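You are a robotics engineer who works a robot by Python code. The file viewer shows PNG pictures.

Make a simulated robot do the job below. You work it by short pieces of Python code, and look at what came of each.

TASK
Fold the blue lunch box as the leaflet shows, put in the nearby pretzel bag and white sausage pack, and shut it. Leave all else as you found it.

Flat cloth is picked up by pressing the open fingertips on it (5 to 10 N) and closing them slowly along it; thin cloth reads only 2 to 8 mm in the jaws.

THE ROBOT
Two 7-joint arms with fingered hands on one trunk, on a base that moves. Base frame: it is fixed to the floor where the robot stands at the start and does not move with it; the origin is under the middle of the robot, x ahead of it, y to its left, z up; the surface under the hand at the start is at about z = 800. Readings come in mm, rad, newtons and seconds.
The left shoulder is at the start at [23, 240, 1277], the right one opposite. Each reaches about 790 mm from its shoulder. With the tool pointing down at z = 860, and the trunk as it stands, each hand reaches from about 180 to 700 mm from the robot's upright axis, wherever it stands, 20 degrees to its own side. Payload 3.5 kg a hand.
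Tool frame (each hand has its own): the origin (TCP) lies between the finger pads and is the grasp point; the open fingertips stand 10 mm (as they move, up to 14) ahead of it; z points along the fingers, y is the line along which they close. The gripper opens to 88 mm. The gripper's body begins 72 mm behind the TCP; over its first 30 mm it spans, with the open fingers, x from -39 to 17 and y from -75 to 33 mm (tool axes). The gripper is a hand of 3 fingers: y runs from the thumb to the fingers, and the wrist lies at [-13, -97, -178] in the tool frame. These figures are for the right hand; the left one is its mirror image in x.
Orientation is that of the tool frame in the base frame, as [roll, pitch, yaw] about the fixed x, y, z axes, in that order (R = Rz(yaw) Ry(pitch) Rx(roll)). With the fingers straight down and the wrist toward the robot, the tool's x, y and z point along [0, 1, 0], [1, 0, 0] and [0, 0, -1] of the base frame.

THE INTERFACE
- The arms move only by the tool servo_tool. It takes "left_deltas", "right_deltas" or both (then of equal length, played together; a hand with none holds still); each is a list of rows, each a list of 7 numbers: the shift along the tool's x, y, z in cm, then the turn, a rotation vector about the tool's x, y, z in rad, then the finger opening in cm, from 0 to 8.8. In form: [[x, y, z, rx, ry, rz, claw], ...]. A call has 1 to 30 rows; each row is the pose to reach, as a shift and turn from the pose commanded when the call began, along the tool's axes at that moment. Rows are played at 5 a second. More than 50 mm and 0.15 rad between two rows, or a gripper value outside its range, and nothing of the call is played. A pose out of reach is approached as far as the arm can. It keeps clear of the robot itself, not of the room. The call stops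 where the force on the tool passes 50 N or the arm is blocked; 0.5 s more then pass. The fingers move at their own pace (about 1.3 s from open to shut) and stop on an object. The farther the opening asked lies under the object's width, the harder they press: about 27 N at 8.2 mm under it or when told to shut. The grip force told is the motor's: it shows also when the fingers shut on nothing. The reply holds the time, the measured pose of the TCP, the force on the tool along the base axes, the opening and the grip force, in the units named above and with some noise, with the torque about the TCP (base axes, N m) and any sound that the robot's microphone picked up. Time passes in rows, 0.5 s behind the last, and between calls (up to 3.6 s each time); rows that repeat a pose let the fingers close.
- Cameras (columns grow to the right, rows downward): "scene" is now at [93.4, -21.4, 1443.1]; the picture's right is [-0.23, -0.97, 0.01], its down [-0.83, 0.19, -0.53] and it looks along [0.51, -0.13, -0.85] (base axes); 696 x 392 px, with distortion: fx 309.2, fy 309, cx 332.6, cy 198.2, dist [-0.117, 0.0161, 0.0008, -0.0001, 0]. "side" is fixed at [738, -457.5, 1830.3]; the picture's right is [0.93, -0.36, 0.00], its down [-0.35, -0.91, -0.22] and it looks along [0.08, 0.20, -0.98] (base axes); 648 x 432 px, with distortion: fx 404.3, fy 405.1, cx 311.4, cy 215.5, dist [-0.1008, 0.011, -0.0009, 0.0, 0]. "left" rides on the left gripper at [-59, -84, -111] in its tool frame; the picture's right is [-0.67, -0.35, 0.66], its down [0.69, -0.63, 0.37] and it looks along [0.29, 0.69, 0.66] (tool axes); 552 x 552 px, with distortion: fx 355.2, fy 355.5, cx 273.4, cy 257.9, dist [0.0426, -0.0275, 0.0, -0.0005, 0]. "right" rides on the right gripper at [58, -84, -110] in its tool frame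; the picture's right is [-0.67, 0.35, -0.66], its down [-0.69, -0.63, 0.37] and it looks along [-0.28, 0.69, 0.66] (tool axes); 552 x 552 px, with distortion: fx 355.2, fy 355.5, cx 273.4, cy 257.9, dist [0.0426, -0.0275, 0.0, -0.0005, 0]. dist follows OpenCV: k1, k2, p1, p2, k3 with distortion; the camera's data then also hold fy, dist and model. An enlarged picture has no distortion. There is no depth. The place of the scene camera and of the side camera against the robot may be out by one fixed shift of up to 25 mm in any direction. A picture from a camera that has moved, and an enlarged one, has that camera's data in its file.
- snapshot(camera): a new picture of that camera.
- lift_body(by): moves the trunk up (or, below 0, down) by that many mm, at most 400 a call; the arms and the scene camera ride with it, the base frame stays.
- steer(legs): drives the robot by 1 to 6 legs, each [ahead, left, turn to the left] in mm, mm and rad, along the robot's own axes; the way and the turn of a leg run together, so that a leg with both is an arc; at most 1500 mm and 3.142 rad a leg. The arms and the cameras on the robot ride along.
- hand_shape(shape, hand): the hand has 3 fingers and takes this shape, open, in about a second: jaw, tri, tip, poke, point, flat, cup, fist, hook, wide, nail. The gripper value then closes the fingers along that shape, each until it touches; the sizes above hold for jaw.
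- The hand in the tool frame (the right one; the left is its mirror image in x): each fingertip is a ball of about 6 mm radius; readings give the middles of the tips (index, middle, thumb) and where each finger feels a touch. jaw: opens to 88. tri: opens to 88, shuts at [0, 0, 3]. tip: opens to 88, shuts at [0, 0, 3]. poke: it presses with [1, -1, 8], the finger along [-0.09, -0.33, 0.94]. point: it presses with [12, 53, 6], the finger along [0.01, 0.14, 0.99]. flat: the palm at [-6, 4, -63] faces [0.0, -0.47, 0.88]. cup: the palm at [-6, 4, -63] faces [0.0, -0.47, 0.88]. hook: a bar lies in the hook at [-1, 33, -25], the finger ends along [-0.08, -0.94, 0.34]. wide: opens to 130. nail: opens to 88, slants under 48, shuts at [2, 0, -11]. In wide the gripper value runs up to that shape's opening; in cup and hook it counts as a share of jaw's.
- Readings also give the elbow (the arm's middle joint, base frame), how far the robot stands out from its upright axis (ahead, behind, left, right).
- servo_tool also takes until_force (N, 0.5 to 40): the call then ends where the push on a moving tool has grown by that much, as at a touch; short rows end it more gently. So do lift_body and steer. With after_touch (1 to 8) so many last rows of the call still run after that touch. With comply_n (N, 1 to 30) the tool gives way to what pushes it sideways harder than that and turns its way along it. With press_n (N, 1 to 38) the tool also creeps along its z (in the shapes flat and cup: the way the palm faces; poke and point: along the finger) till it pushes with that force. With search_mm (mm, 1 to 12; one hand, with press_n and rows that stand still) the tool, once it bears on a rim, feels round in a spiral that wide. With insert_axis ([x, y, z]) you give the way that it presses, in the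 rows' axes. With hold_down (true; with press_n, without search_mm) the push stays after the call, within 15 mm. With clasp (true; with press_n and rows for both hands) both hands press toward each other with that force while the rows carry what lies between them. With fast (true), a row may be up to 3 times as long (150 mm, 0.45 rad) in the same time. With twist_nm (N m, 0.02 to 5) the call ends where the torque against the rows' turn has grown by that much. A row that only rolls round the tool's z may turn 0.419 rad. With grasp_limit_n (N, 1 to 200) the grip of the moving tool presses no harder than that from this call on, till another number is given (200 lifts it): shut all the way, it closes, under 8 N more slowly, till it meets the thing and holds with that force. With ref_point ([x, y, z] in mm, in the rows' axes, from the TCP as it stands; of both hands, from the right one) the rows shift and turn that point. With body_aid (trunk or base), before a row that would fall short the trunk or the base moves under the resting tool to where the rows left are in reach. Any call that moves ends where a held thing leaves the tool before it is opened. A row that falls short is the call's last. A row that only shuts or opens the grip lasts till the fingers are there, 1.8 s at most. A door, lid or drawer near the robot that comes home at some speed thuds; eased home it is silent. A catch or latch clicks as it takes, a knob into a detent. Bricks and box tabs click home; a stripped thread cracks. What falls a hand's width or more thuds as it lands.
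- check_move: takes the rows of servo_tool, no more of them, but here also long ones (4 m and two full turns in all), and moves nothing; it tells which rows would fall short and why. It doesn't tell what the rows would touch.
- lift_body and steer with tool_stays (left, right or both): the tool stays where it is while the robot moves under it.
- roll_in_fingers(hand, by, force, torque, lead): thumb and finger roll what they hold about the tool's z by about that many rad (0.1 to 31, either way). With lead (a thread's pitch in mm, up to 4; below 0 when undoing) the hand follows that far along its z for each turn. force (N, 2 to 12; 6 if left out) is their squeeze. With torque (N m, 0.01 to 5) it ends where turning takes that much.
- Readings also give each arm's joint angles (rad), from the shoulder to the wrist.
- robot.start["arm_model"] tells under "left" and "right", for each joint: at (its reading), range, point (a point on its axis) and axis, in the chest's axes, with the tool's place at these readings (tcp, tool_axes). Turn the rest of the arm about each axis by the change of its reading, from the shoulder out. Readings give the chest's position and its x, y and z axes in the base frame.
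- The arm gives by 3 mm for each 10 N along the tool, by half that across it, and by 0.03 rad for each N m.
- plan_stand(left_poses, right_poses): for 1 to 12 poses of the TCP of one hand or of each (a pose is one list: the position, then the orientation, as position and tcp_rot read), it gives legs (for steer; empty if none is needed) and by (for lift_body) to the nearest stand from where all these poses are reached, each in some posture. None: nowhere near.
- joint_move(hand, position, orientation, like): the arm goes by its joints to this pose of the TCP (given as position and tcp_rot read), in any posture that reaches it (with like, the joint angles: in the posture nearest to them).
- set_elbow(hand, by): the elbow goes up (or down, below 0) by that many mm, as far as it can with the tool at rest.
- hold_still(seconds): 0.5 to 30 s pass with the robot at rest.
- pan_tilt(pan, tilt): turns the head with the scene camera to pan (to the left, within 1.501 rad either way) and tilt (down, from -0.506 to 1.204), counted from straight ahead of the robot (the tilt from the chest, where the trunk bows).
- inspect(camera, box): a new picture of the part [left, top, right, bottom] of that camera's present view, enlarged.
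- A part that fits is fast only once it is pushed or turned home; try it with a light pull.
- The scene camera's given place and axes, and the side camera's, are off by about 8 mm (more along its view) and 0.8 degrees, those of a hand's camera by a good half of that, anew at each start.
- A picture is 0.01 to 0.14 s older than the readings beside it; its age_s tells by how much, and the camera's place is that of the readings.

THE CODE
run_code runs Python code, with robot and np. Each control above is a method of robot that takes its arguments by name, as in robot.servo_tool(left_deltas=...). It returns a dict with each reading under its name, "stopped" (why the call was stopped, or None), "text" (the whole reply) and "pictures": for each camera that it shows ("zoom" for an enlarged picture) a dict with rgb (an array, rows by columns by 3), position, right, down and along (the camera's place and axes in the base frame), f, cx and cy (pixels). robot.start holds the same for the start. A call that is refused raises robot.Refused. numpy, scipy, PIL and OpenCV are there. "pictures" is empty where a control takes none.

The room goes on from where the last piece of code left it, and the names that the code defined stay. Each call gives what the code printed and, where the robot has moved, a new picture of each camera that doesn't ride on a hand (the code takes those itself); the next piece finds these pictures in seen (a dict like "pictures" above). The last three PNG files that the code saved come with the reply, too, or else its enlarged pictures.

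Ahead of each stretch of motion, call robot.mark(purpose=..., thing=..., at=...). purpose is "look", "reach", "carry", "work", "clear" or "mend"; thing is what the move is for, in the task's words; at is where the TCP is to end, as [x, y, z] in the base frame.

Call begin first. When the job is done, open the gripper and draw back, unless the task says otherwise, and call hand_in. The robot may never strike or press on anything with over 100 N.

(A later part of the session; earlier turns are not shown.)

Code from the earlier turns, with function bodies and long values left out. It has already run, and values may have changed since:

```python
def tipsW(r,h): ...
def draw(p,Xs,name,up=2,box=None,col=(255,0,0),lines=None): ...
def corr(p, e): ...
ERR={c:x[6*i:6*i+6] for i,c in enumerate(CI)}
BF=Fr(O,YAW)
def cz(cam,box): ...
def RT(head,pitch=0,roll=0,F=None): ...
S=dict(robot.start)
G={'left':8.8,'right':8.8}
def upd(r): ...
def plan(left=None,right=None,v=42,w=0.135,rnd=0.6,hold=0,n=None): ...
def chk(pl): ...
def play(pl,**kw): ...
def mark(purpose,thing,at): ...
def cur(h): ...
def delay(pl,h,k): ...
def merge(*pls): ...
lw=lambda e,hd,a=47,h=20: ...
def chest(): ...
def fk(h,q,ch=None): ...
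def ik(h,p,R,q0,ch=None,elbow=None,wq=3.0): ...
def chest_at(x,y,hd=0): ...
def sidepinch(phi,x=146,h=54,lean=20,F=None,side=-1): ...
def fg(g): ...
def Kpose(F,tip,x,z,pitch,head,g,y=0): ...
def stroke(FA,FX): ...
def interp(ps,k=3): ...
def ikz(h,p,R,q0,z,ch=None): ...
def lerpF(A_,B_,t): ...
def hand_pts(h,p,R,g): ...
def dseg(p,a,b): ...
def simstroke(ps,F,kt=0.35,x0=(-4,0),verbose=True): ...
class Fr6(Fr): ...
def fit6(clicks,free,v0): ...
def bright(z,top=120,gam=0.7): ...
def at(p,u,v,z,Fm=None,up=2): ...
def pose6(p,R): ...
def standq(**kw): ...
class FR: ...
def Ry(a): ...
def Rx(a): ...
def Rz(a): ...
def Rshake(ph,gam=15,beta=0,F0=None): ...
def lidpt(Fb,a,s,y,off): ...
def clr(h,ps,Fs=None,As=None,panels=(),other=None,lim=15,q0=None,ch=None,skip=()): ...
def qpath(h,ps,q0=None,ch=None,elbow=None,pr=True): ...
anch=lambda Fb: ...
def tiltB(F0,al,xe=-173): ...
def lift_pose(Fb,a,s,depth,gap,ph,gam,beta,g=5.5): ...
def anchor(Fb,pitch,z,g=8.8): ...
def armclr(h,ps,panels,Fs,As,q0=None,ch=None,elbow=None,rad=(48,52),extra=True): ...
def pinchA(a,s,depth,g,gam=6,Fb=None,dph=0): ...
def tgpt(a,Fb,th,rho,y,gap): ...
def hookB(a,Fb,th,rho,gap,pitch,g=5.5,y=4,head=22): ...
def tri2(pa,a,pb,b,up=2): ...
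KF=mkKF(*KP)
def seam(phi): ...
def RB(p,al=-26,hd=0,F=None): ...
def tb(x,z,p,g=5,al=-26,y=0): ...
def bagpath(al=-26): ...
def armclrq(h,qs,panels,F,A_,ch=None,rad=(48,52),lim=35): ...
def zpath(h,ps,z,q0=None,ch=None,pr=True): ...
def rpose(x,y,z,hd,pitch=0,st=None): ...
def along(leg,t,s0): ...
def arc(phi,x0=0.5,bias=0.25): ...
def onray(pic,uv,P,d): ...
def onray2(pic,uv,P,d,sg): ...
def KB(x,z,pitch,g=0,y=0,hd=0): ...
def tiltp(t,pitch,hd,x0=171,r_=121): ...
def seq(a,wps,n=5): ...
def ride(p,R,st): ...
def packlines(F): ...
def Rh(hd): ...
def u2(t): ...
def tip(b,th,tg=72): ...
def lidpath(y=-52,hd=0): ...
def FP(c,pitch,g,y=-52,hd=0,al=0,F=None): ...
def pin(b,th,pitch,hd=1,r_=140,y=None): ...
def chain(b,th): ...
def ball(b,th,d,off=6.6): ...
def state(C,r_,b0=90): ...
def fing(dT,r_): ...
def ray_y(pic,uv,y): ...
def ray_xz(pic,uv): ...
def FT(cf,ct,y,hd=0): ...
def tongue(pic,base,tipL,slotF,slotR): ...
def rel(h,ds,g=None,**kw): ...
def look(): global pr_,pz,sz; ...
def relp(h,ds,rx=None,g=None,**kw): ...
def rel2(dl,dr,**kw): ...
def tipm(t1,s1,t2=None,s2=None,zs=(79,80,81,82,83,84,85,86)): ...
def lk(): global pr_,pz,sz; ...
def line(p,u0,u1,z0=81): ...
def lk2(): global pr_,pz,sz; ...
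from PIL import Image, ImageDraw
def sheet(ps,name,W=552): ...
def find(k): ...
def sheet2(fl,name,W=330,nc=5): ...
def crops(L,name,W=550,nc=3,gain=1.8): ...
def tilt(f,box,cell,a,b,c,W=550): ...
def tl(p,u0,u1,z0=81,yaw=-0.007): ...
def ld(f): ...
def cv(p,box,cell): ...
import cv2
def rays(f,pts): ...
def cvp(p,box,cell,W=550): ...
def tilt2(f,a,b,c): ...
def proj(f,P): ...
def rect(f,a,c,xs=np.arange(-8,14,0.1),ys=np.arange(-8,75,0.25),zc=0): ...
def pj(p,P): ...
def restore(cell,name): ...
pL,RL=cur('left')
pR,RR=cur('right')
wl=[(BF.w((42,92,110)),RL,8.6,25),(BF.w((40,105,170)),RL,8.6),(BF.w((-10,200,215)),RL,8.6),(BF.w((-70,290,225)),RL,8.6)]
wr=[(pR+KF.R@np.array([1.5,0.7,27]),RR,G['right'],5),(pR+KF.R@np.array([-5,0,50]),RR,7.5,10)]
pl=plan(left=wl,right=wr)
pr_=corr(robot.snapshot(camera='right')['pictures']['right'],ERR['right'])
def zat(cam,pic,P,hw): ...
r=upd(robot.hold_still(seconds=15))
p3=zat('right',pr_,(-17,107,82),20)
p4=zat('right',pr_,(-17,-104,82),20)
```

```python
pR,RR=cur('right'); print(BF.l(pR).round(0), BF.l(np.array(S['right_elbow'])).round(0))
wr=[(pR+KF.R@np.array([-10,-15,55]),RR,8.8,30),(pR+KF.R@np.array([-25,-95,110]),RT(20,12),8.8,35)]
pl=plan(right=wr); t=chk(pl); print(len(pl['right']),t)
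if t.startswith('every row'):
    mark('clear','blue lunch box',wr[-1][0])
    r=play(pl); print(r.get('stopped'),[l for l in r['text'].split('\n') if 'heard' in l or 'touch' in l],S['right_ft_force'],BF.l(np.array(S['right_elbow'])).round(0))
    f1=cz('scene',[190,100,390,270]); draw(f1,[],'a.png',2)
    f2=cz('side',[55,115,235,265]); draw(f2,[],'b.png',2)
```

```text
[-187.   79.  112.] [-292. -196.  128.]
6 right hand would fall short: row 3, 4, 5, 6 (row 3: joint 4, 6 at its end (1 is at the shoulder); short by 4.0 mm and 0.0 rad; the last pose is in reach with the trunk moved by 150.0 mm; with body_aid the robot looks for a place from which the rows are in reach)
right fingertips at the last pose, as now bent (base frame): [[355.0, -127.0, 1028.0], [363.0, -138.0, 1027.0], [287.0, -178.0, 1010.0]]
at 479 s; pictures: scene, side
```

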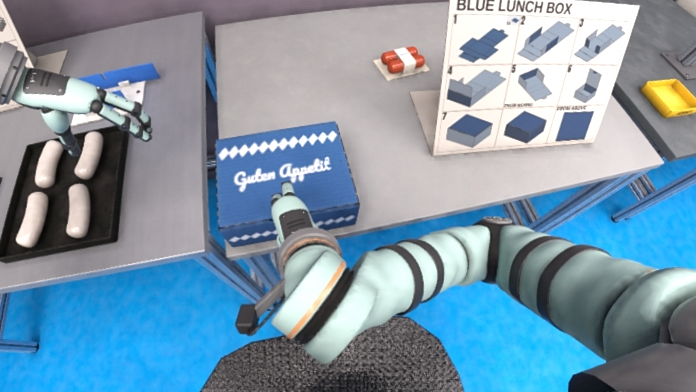

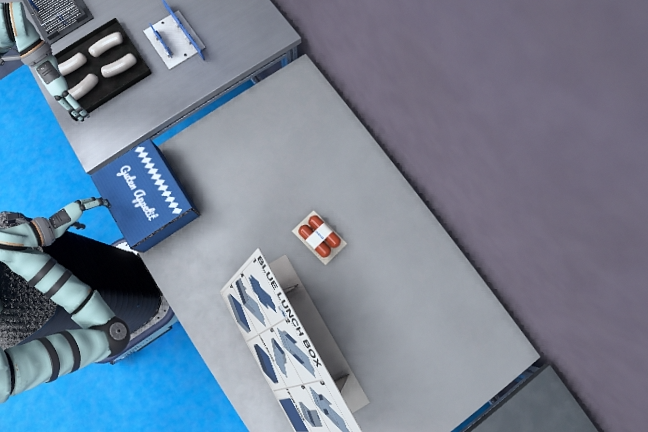

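```python
for end,hd,pt in(((-165,30,225),15,40),((-150,20,225),15,45),((-140,50,220),10,35)):
    wr=[(pR+KF.R@np.array([2,-8,45]),RT(6,23),8.8,30),(BF.w(end),RT(hd,pt),8.8,35)]
    pl=plan(right=wr); t=chk(pl); print(end,len(pl['right']),t)
    if t.startswith('every row'): break
if t.startswith('every row'):
    mark('clear','blue lunch box',wr[-1][0])
    r=play(pl); print(r.get('stopped'),[l for l in r['text'].split('\n') if 'heard' in l or 'touch' in l],S['right_ft_force'],BF.l(np.array(S['right_elbow'])).round(0))
    f1=cz('scene',[190,100,390,270]); draw(f1,[],'a.png',2)
    f2=cz('side',[55,115,235,265]); draw(f2,[],'b.png',2)
```

```text
(-165, 30, 225) 6 right hand would fall short: row 4, 5, 6 (row 4: joint 4 at its end (1 is at the shoulder); short by 16.0 mm and 0.07 rad; the last pose is in reach with the trunk moved by 50.0 mm; with body_aid the robot looks for a place from which the rows are in reach)
right fingertips at the last pose, as now bent (base frame): [[386.0, -78.0, 1051.0], [394.0, -90.0, 1050.0], [330.0, -114.0, 995.0]]
(-150, 20, 225) 6 right hand would fall short: row 4, 5, 6 (row 4: joint 4 at its end (1 is at the shoulder); short by 25.0 mm and 0.122 rad; the last pose is in reach with the trunk moved by 50.0 mm; with body_aid the robot looks for a place from which the rows are in reach)
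right fingertips at the last pose, as now bent (base frame): [[401.0, -85.0, 1054.0], [409.0, -97.0, 1053.0], [350.0, -119.0, 992.0]]
(-140, 50, 220) 5 every row is in reach
right fingertips at the last pose, as now bent (base frame): [[410.0, -54.0, 1043.0], [416.0, -66.0, 1042.0], [346.0, -87.0, 993.0]]
None [] [-0.1, 0.2, -0.6] [-411. -138.   79.]
at 481 s; pictures: scene, side, a.png, b.png
```

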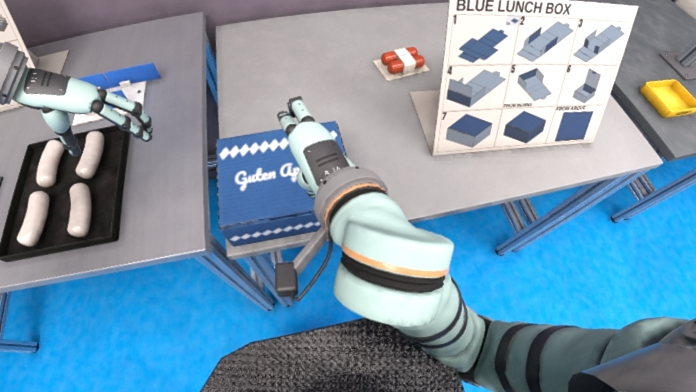

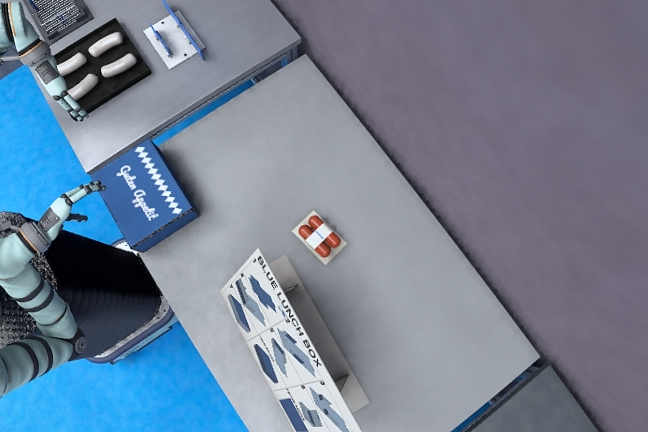

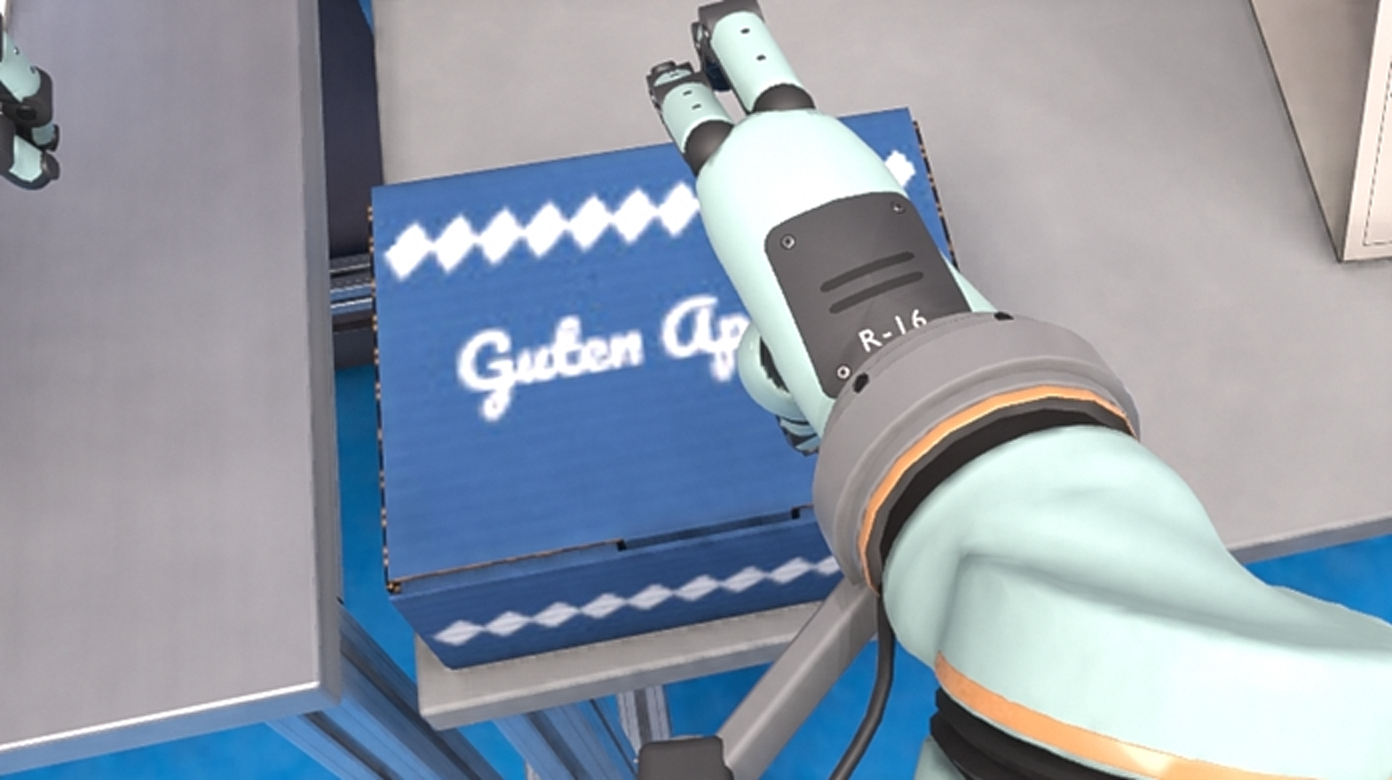

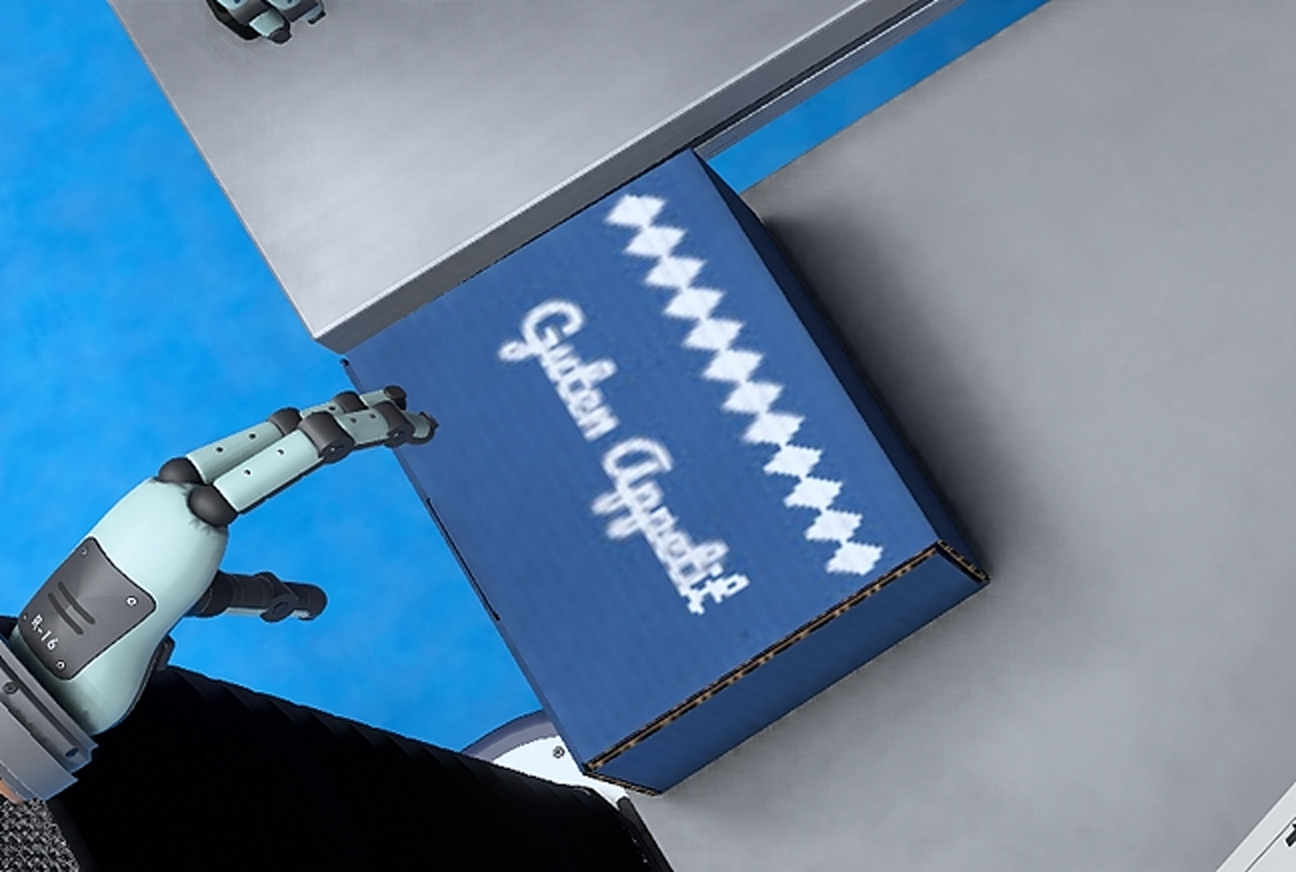

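```python
f2=cz('side',[120,195,220,262]); r=upd(robot.hold_still(seconds=10)); f3=cz('side',[120,195,220,262])
g=lambda p:cv2.cvtColor(np.array(p['rgb']).astype('uint8'),cv2.COLOR_RGB2GRAY).astype('float32')[:300,150:560]
print('box shift in 10 s (mm)',np.round(np.array(cv2.phaseCorrelate(g(f2),g(f3))[0])/2.45,2))
A0=np.array(robot.start['pictures']['side']['rgb']).astype('uint8'); A1=np.array(robot.snapshot(camera='side')['pictures']['side']['rgb']).astype('uint8')
Image.fromarray(np.hstack([A0,A1])).resize((1620,540)).save('a.png')
Image.fromarray(((A0.astype(int)+A1)//2).astype('uint8')).resize((1296,864),Image.LANCZOS).save('b.png')
pr_=corr(robot.snapshot(camera='right')['pictures']['right'],ERR['right']); draw(pr_,[],'c.png',2)
print(S['right_width'],S['left_width'],BF.l(tipsW(S,'right')).round(0).tolist(),BF.l(tipsW(S,'left')).round(0).tolist())
```

```text
box shift in 10 s (mm) [0.01 0.  ]
84.0 84.2 [[-100.0, 62.0, 244.0], [-96.0, 48.0, 244.0], [-180.0, 43.0, 188.0]] [[-70.0, 241.0, 220.0], [-57.0, 243.0, 218.0], [-71.0, 340.0, 221.0]]
at 491 s; pictures: scene, side, a.png, b.png, c.png
```

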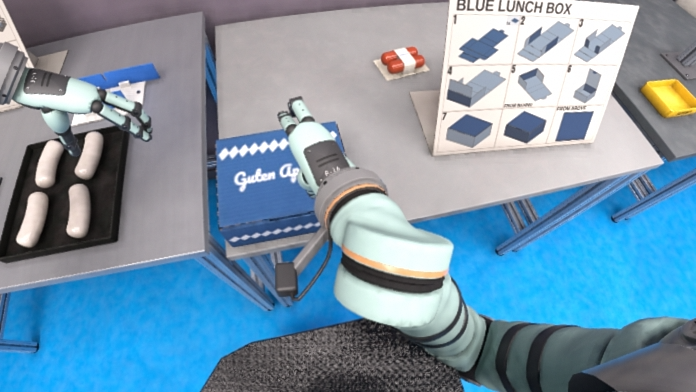

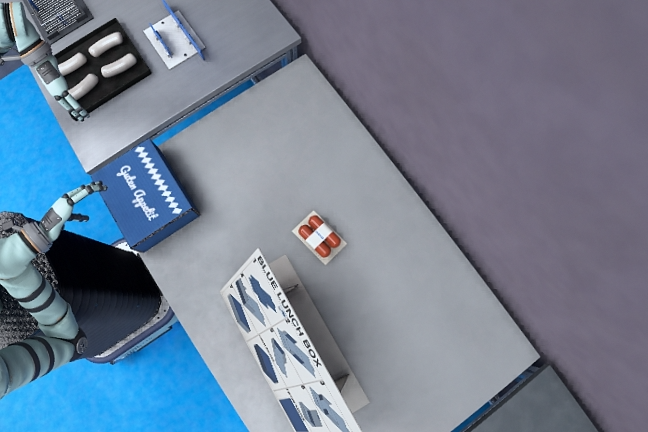

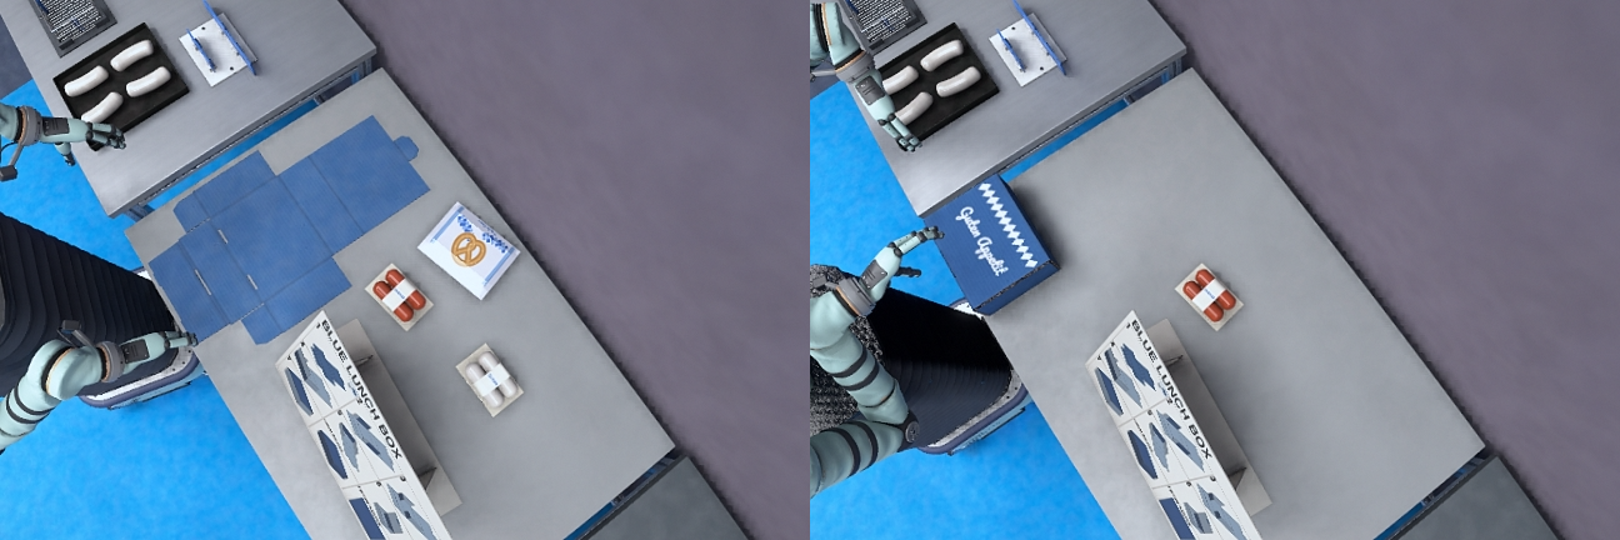

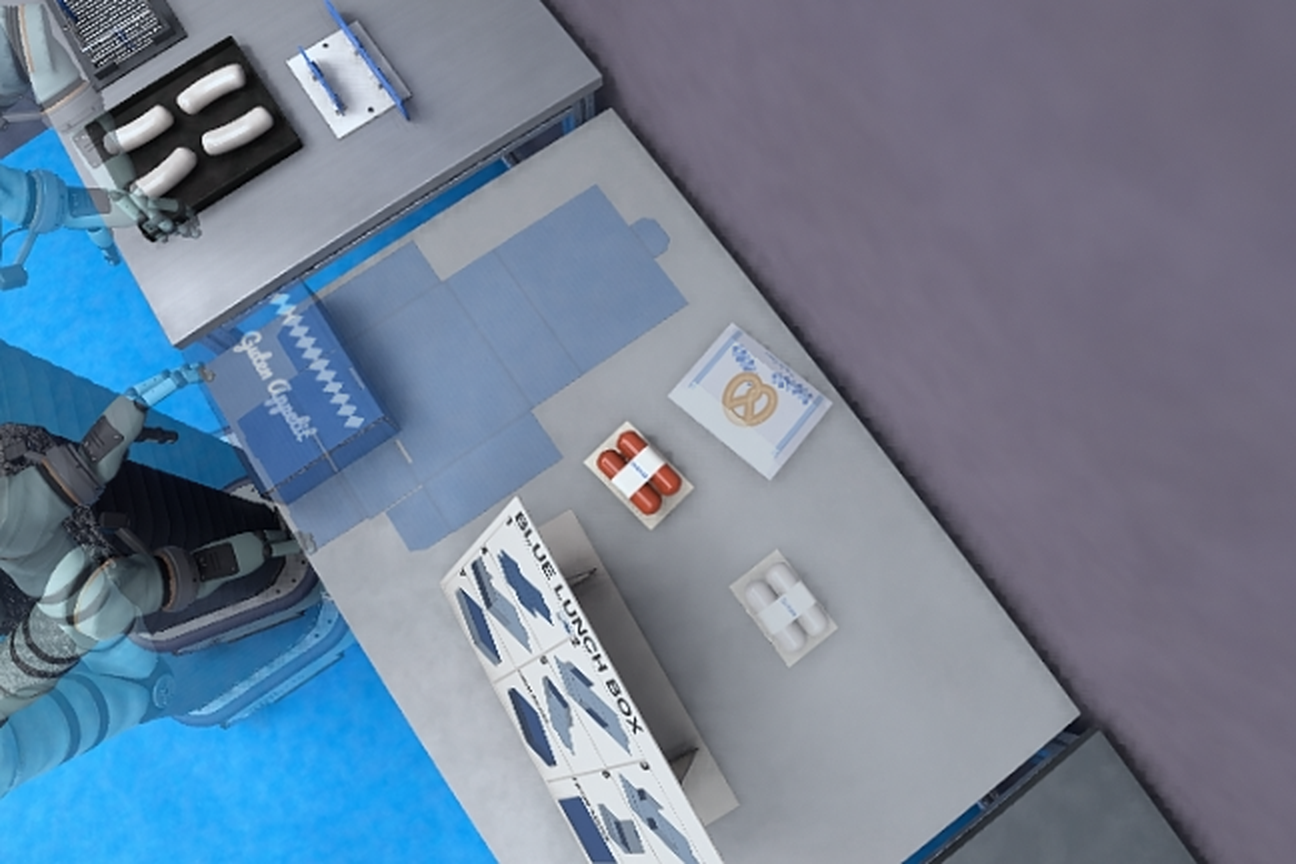

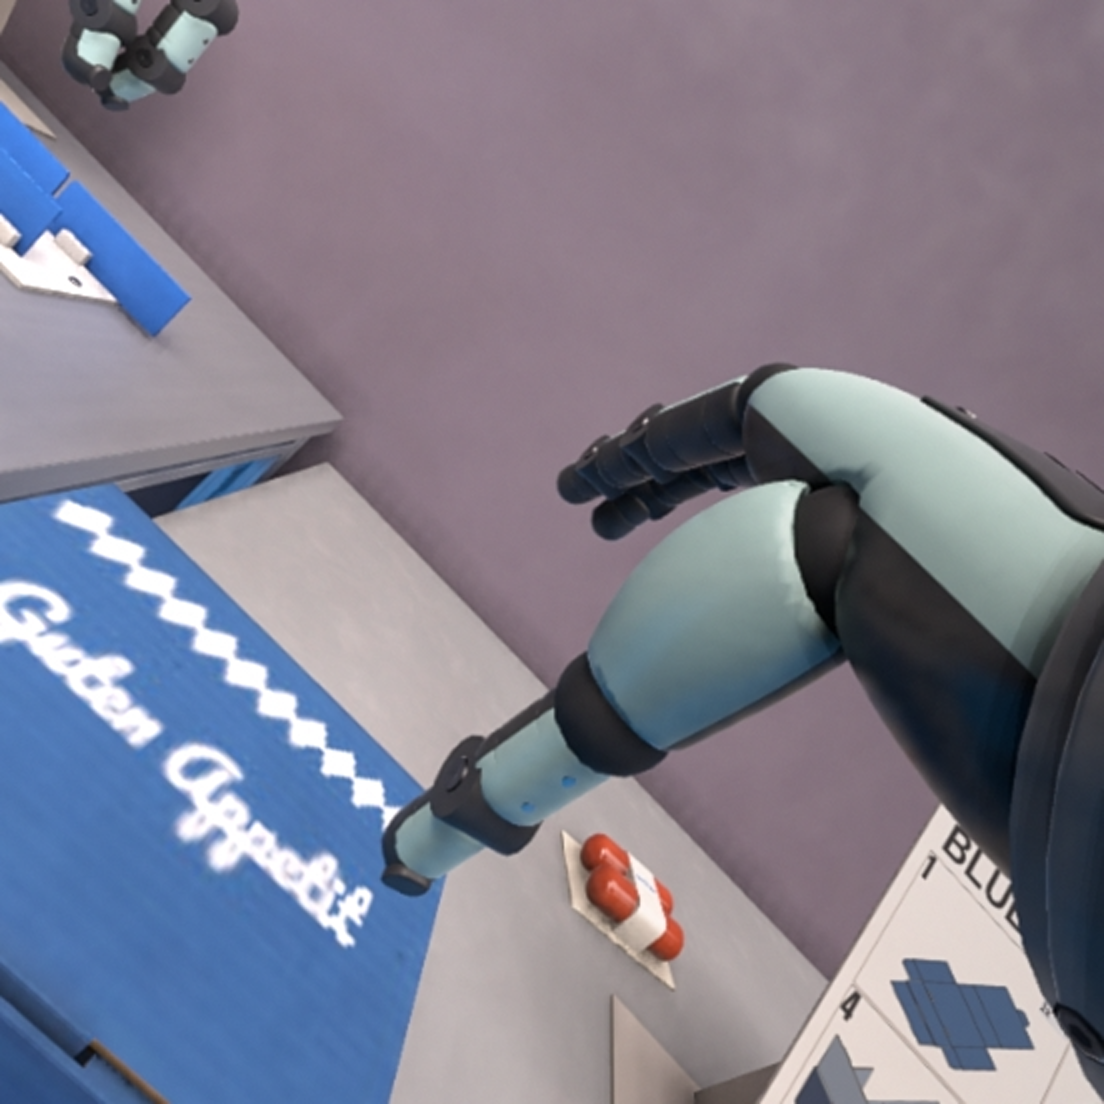

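Request:
hand_in()

```text
Handed in.
```

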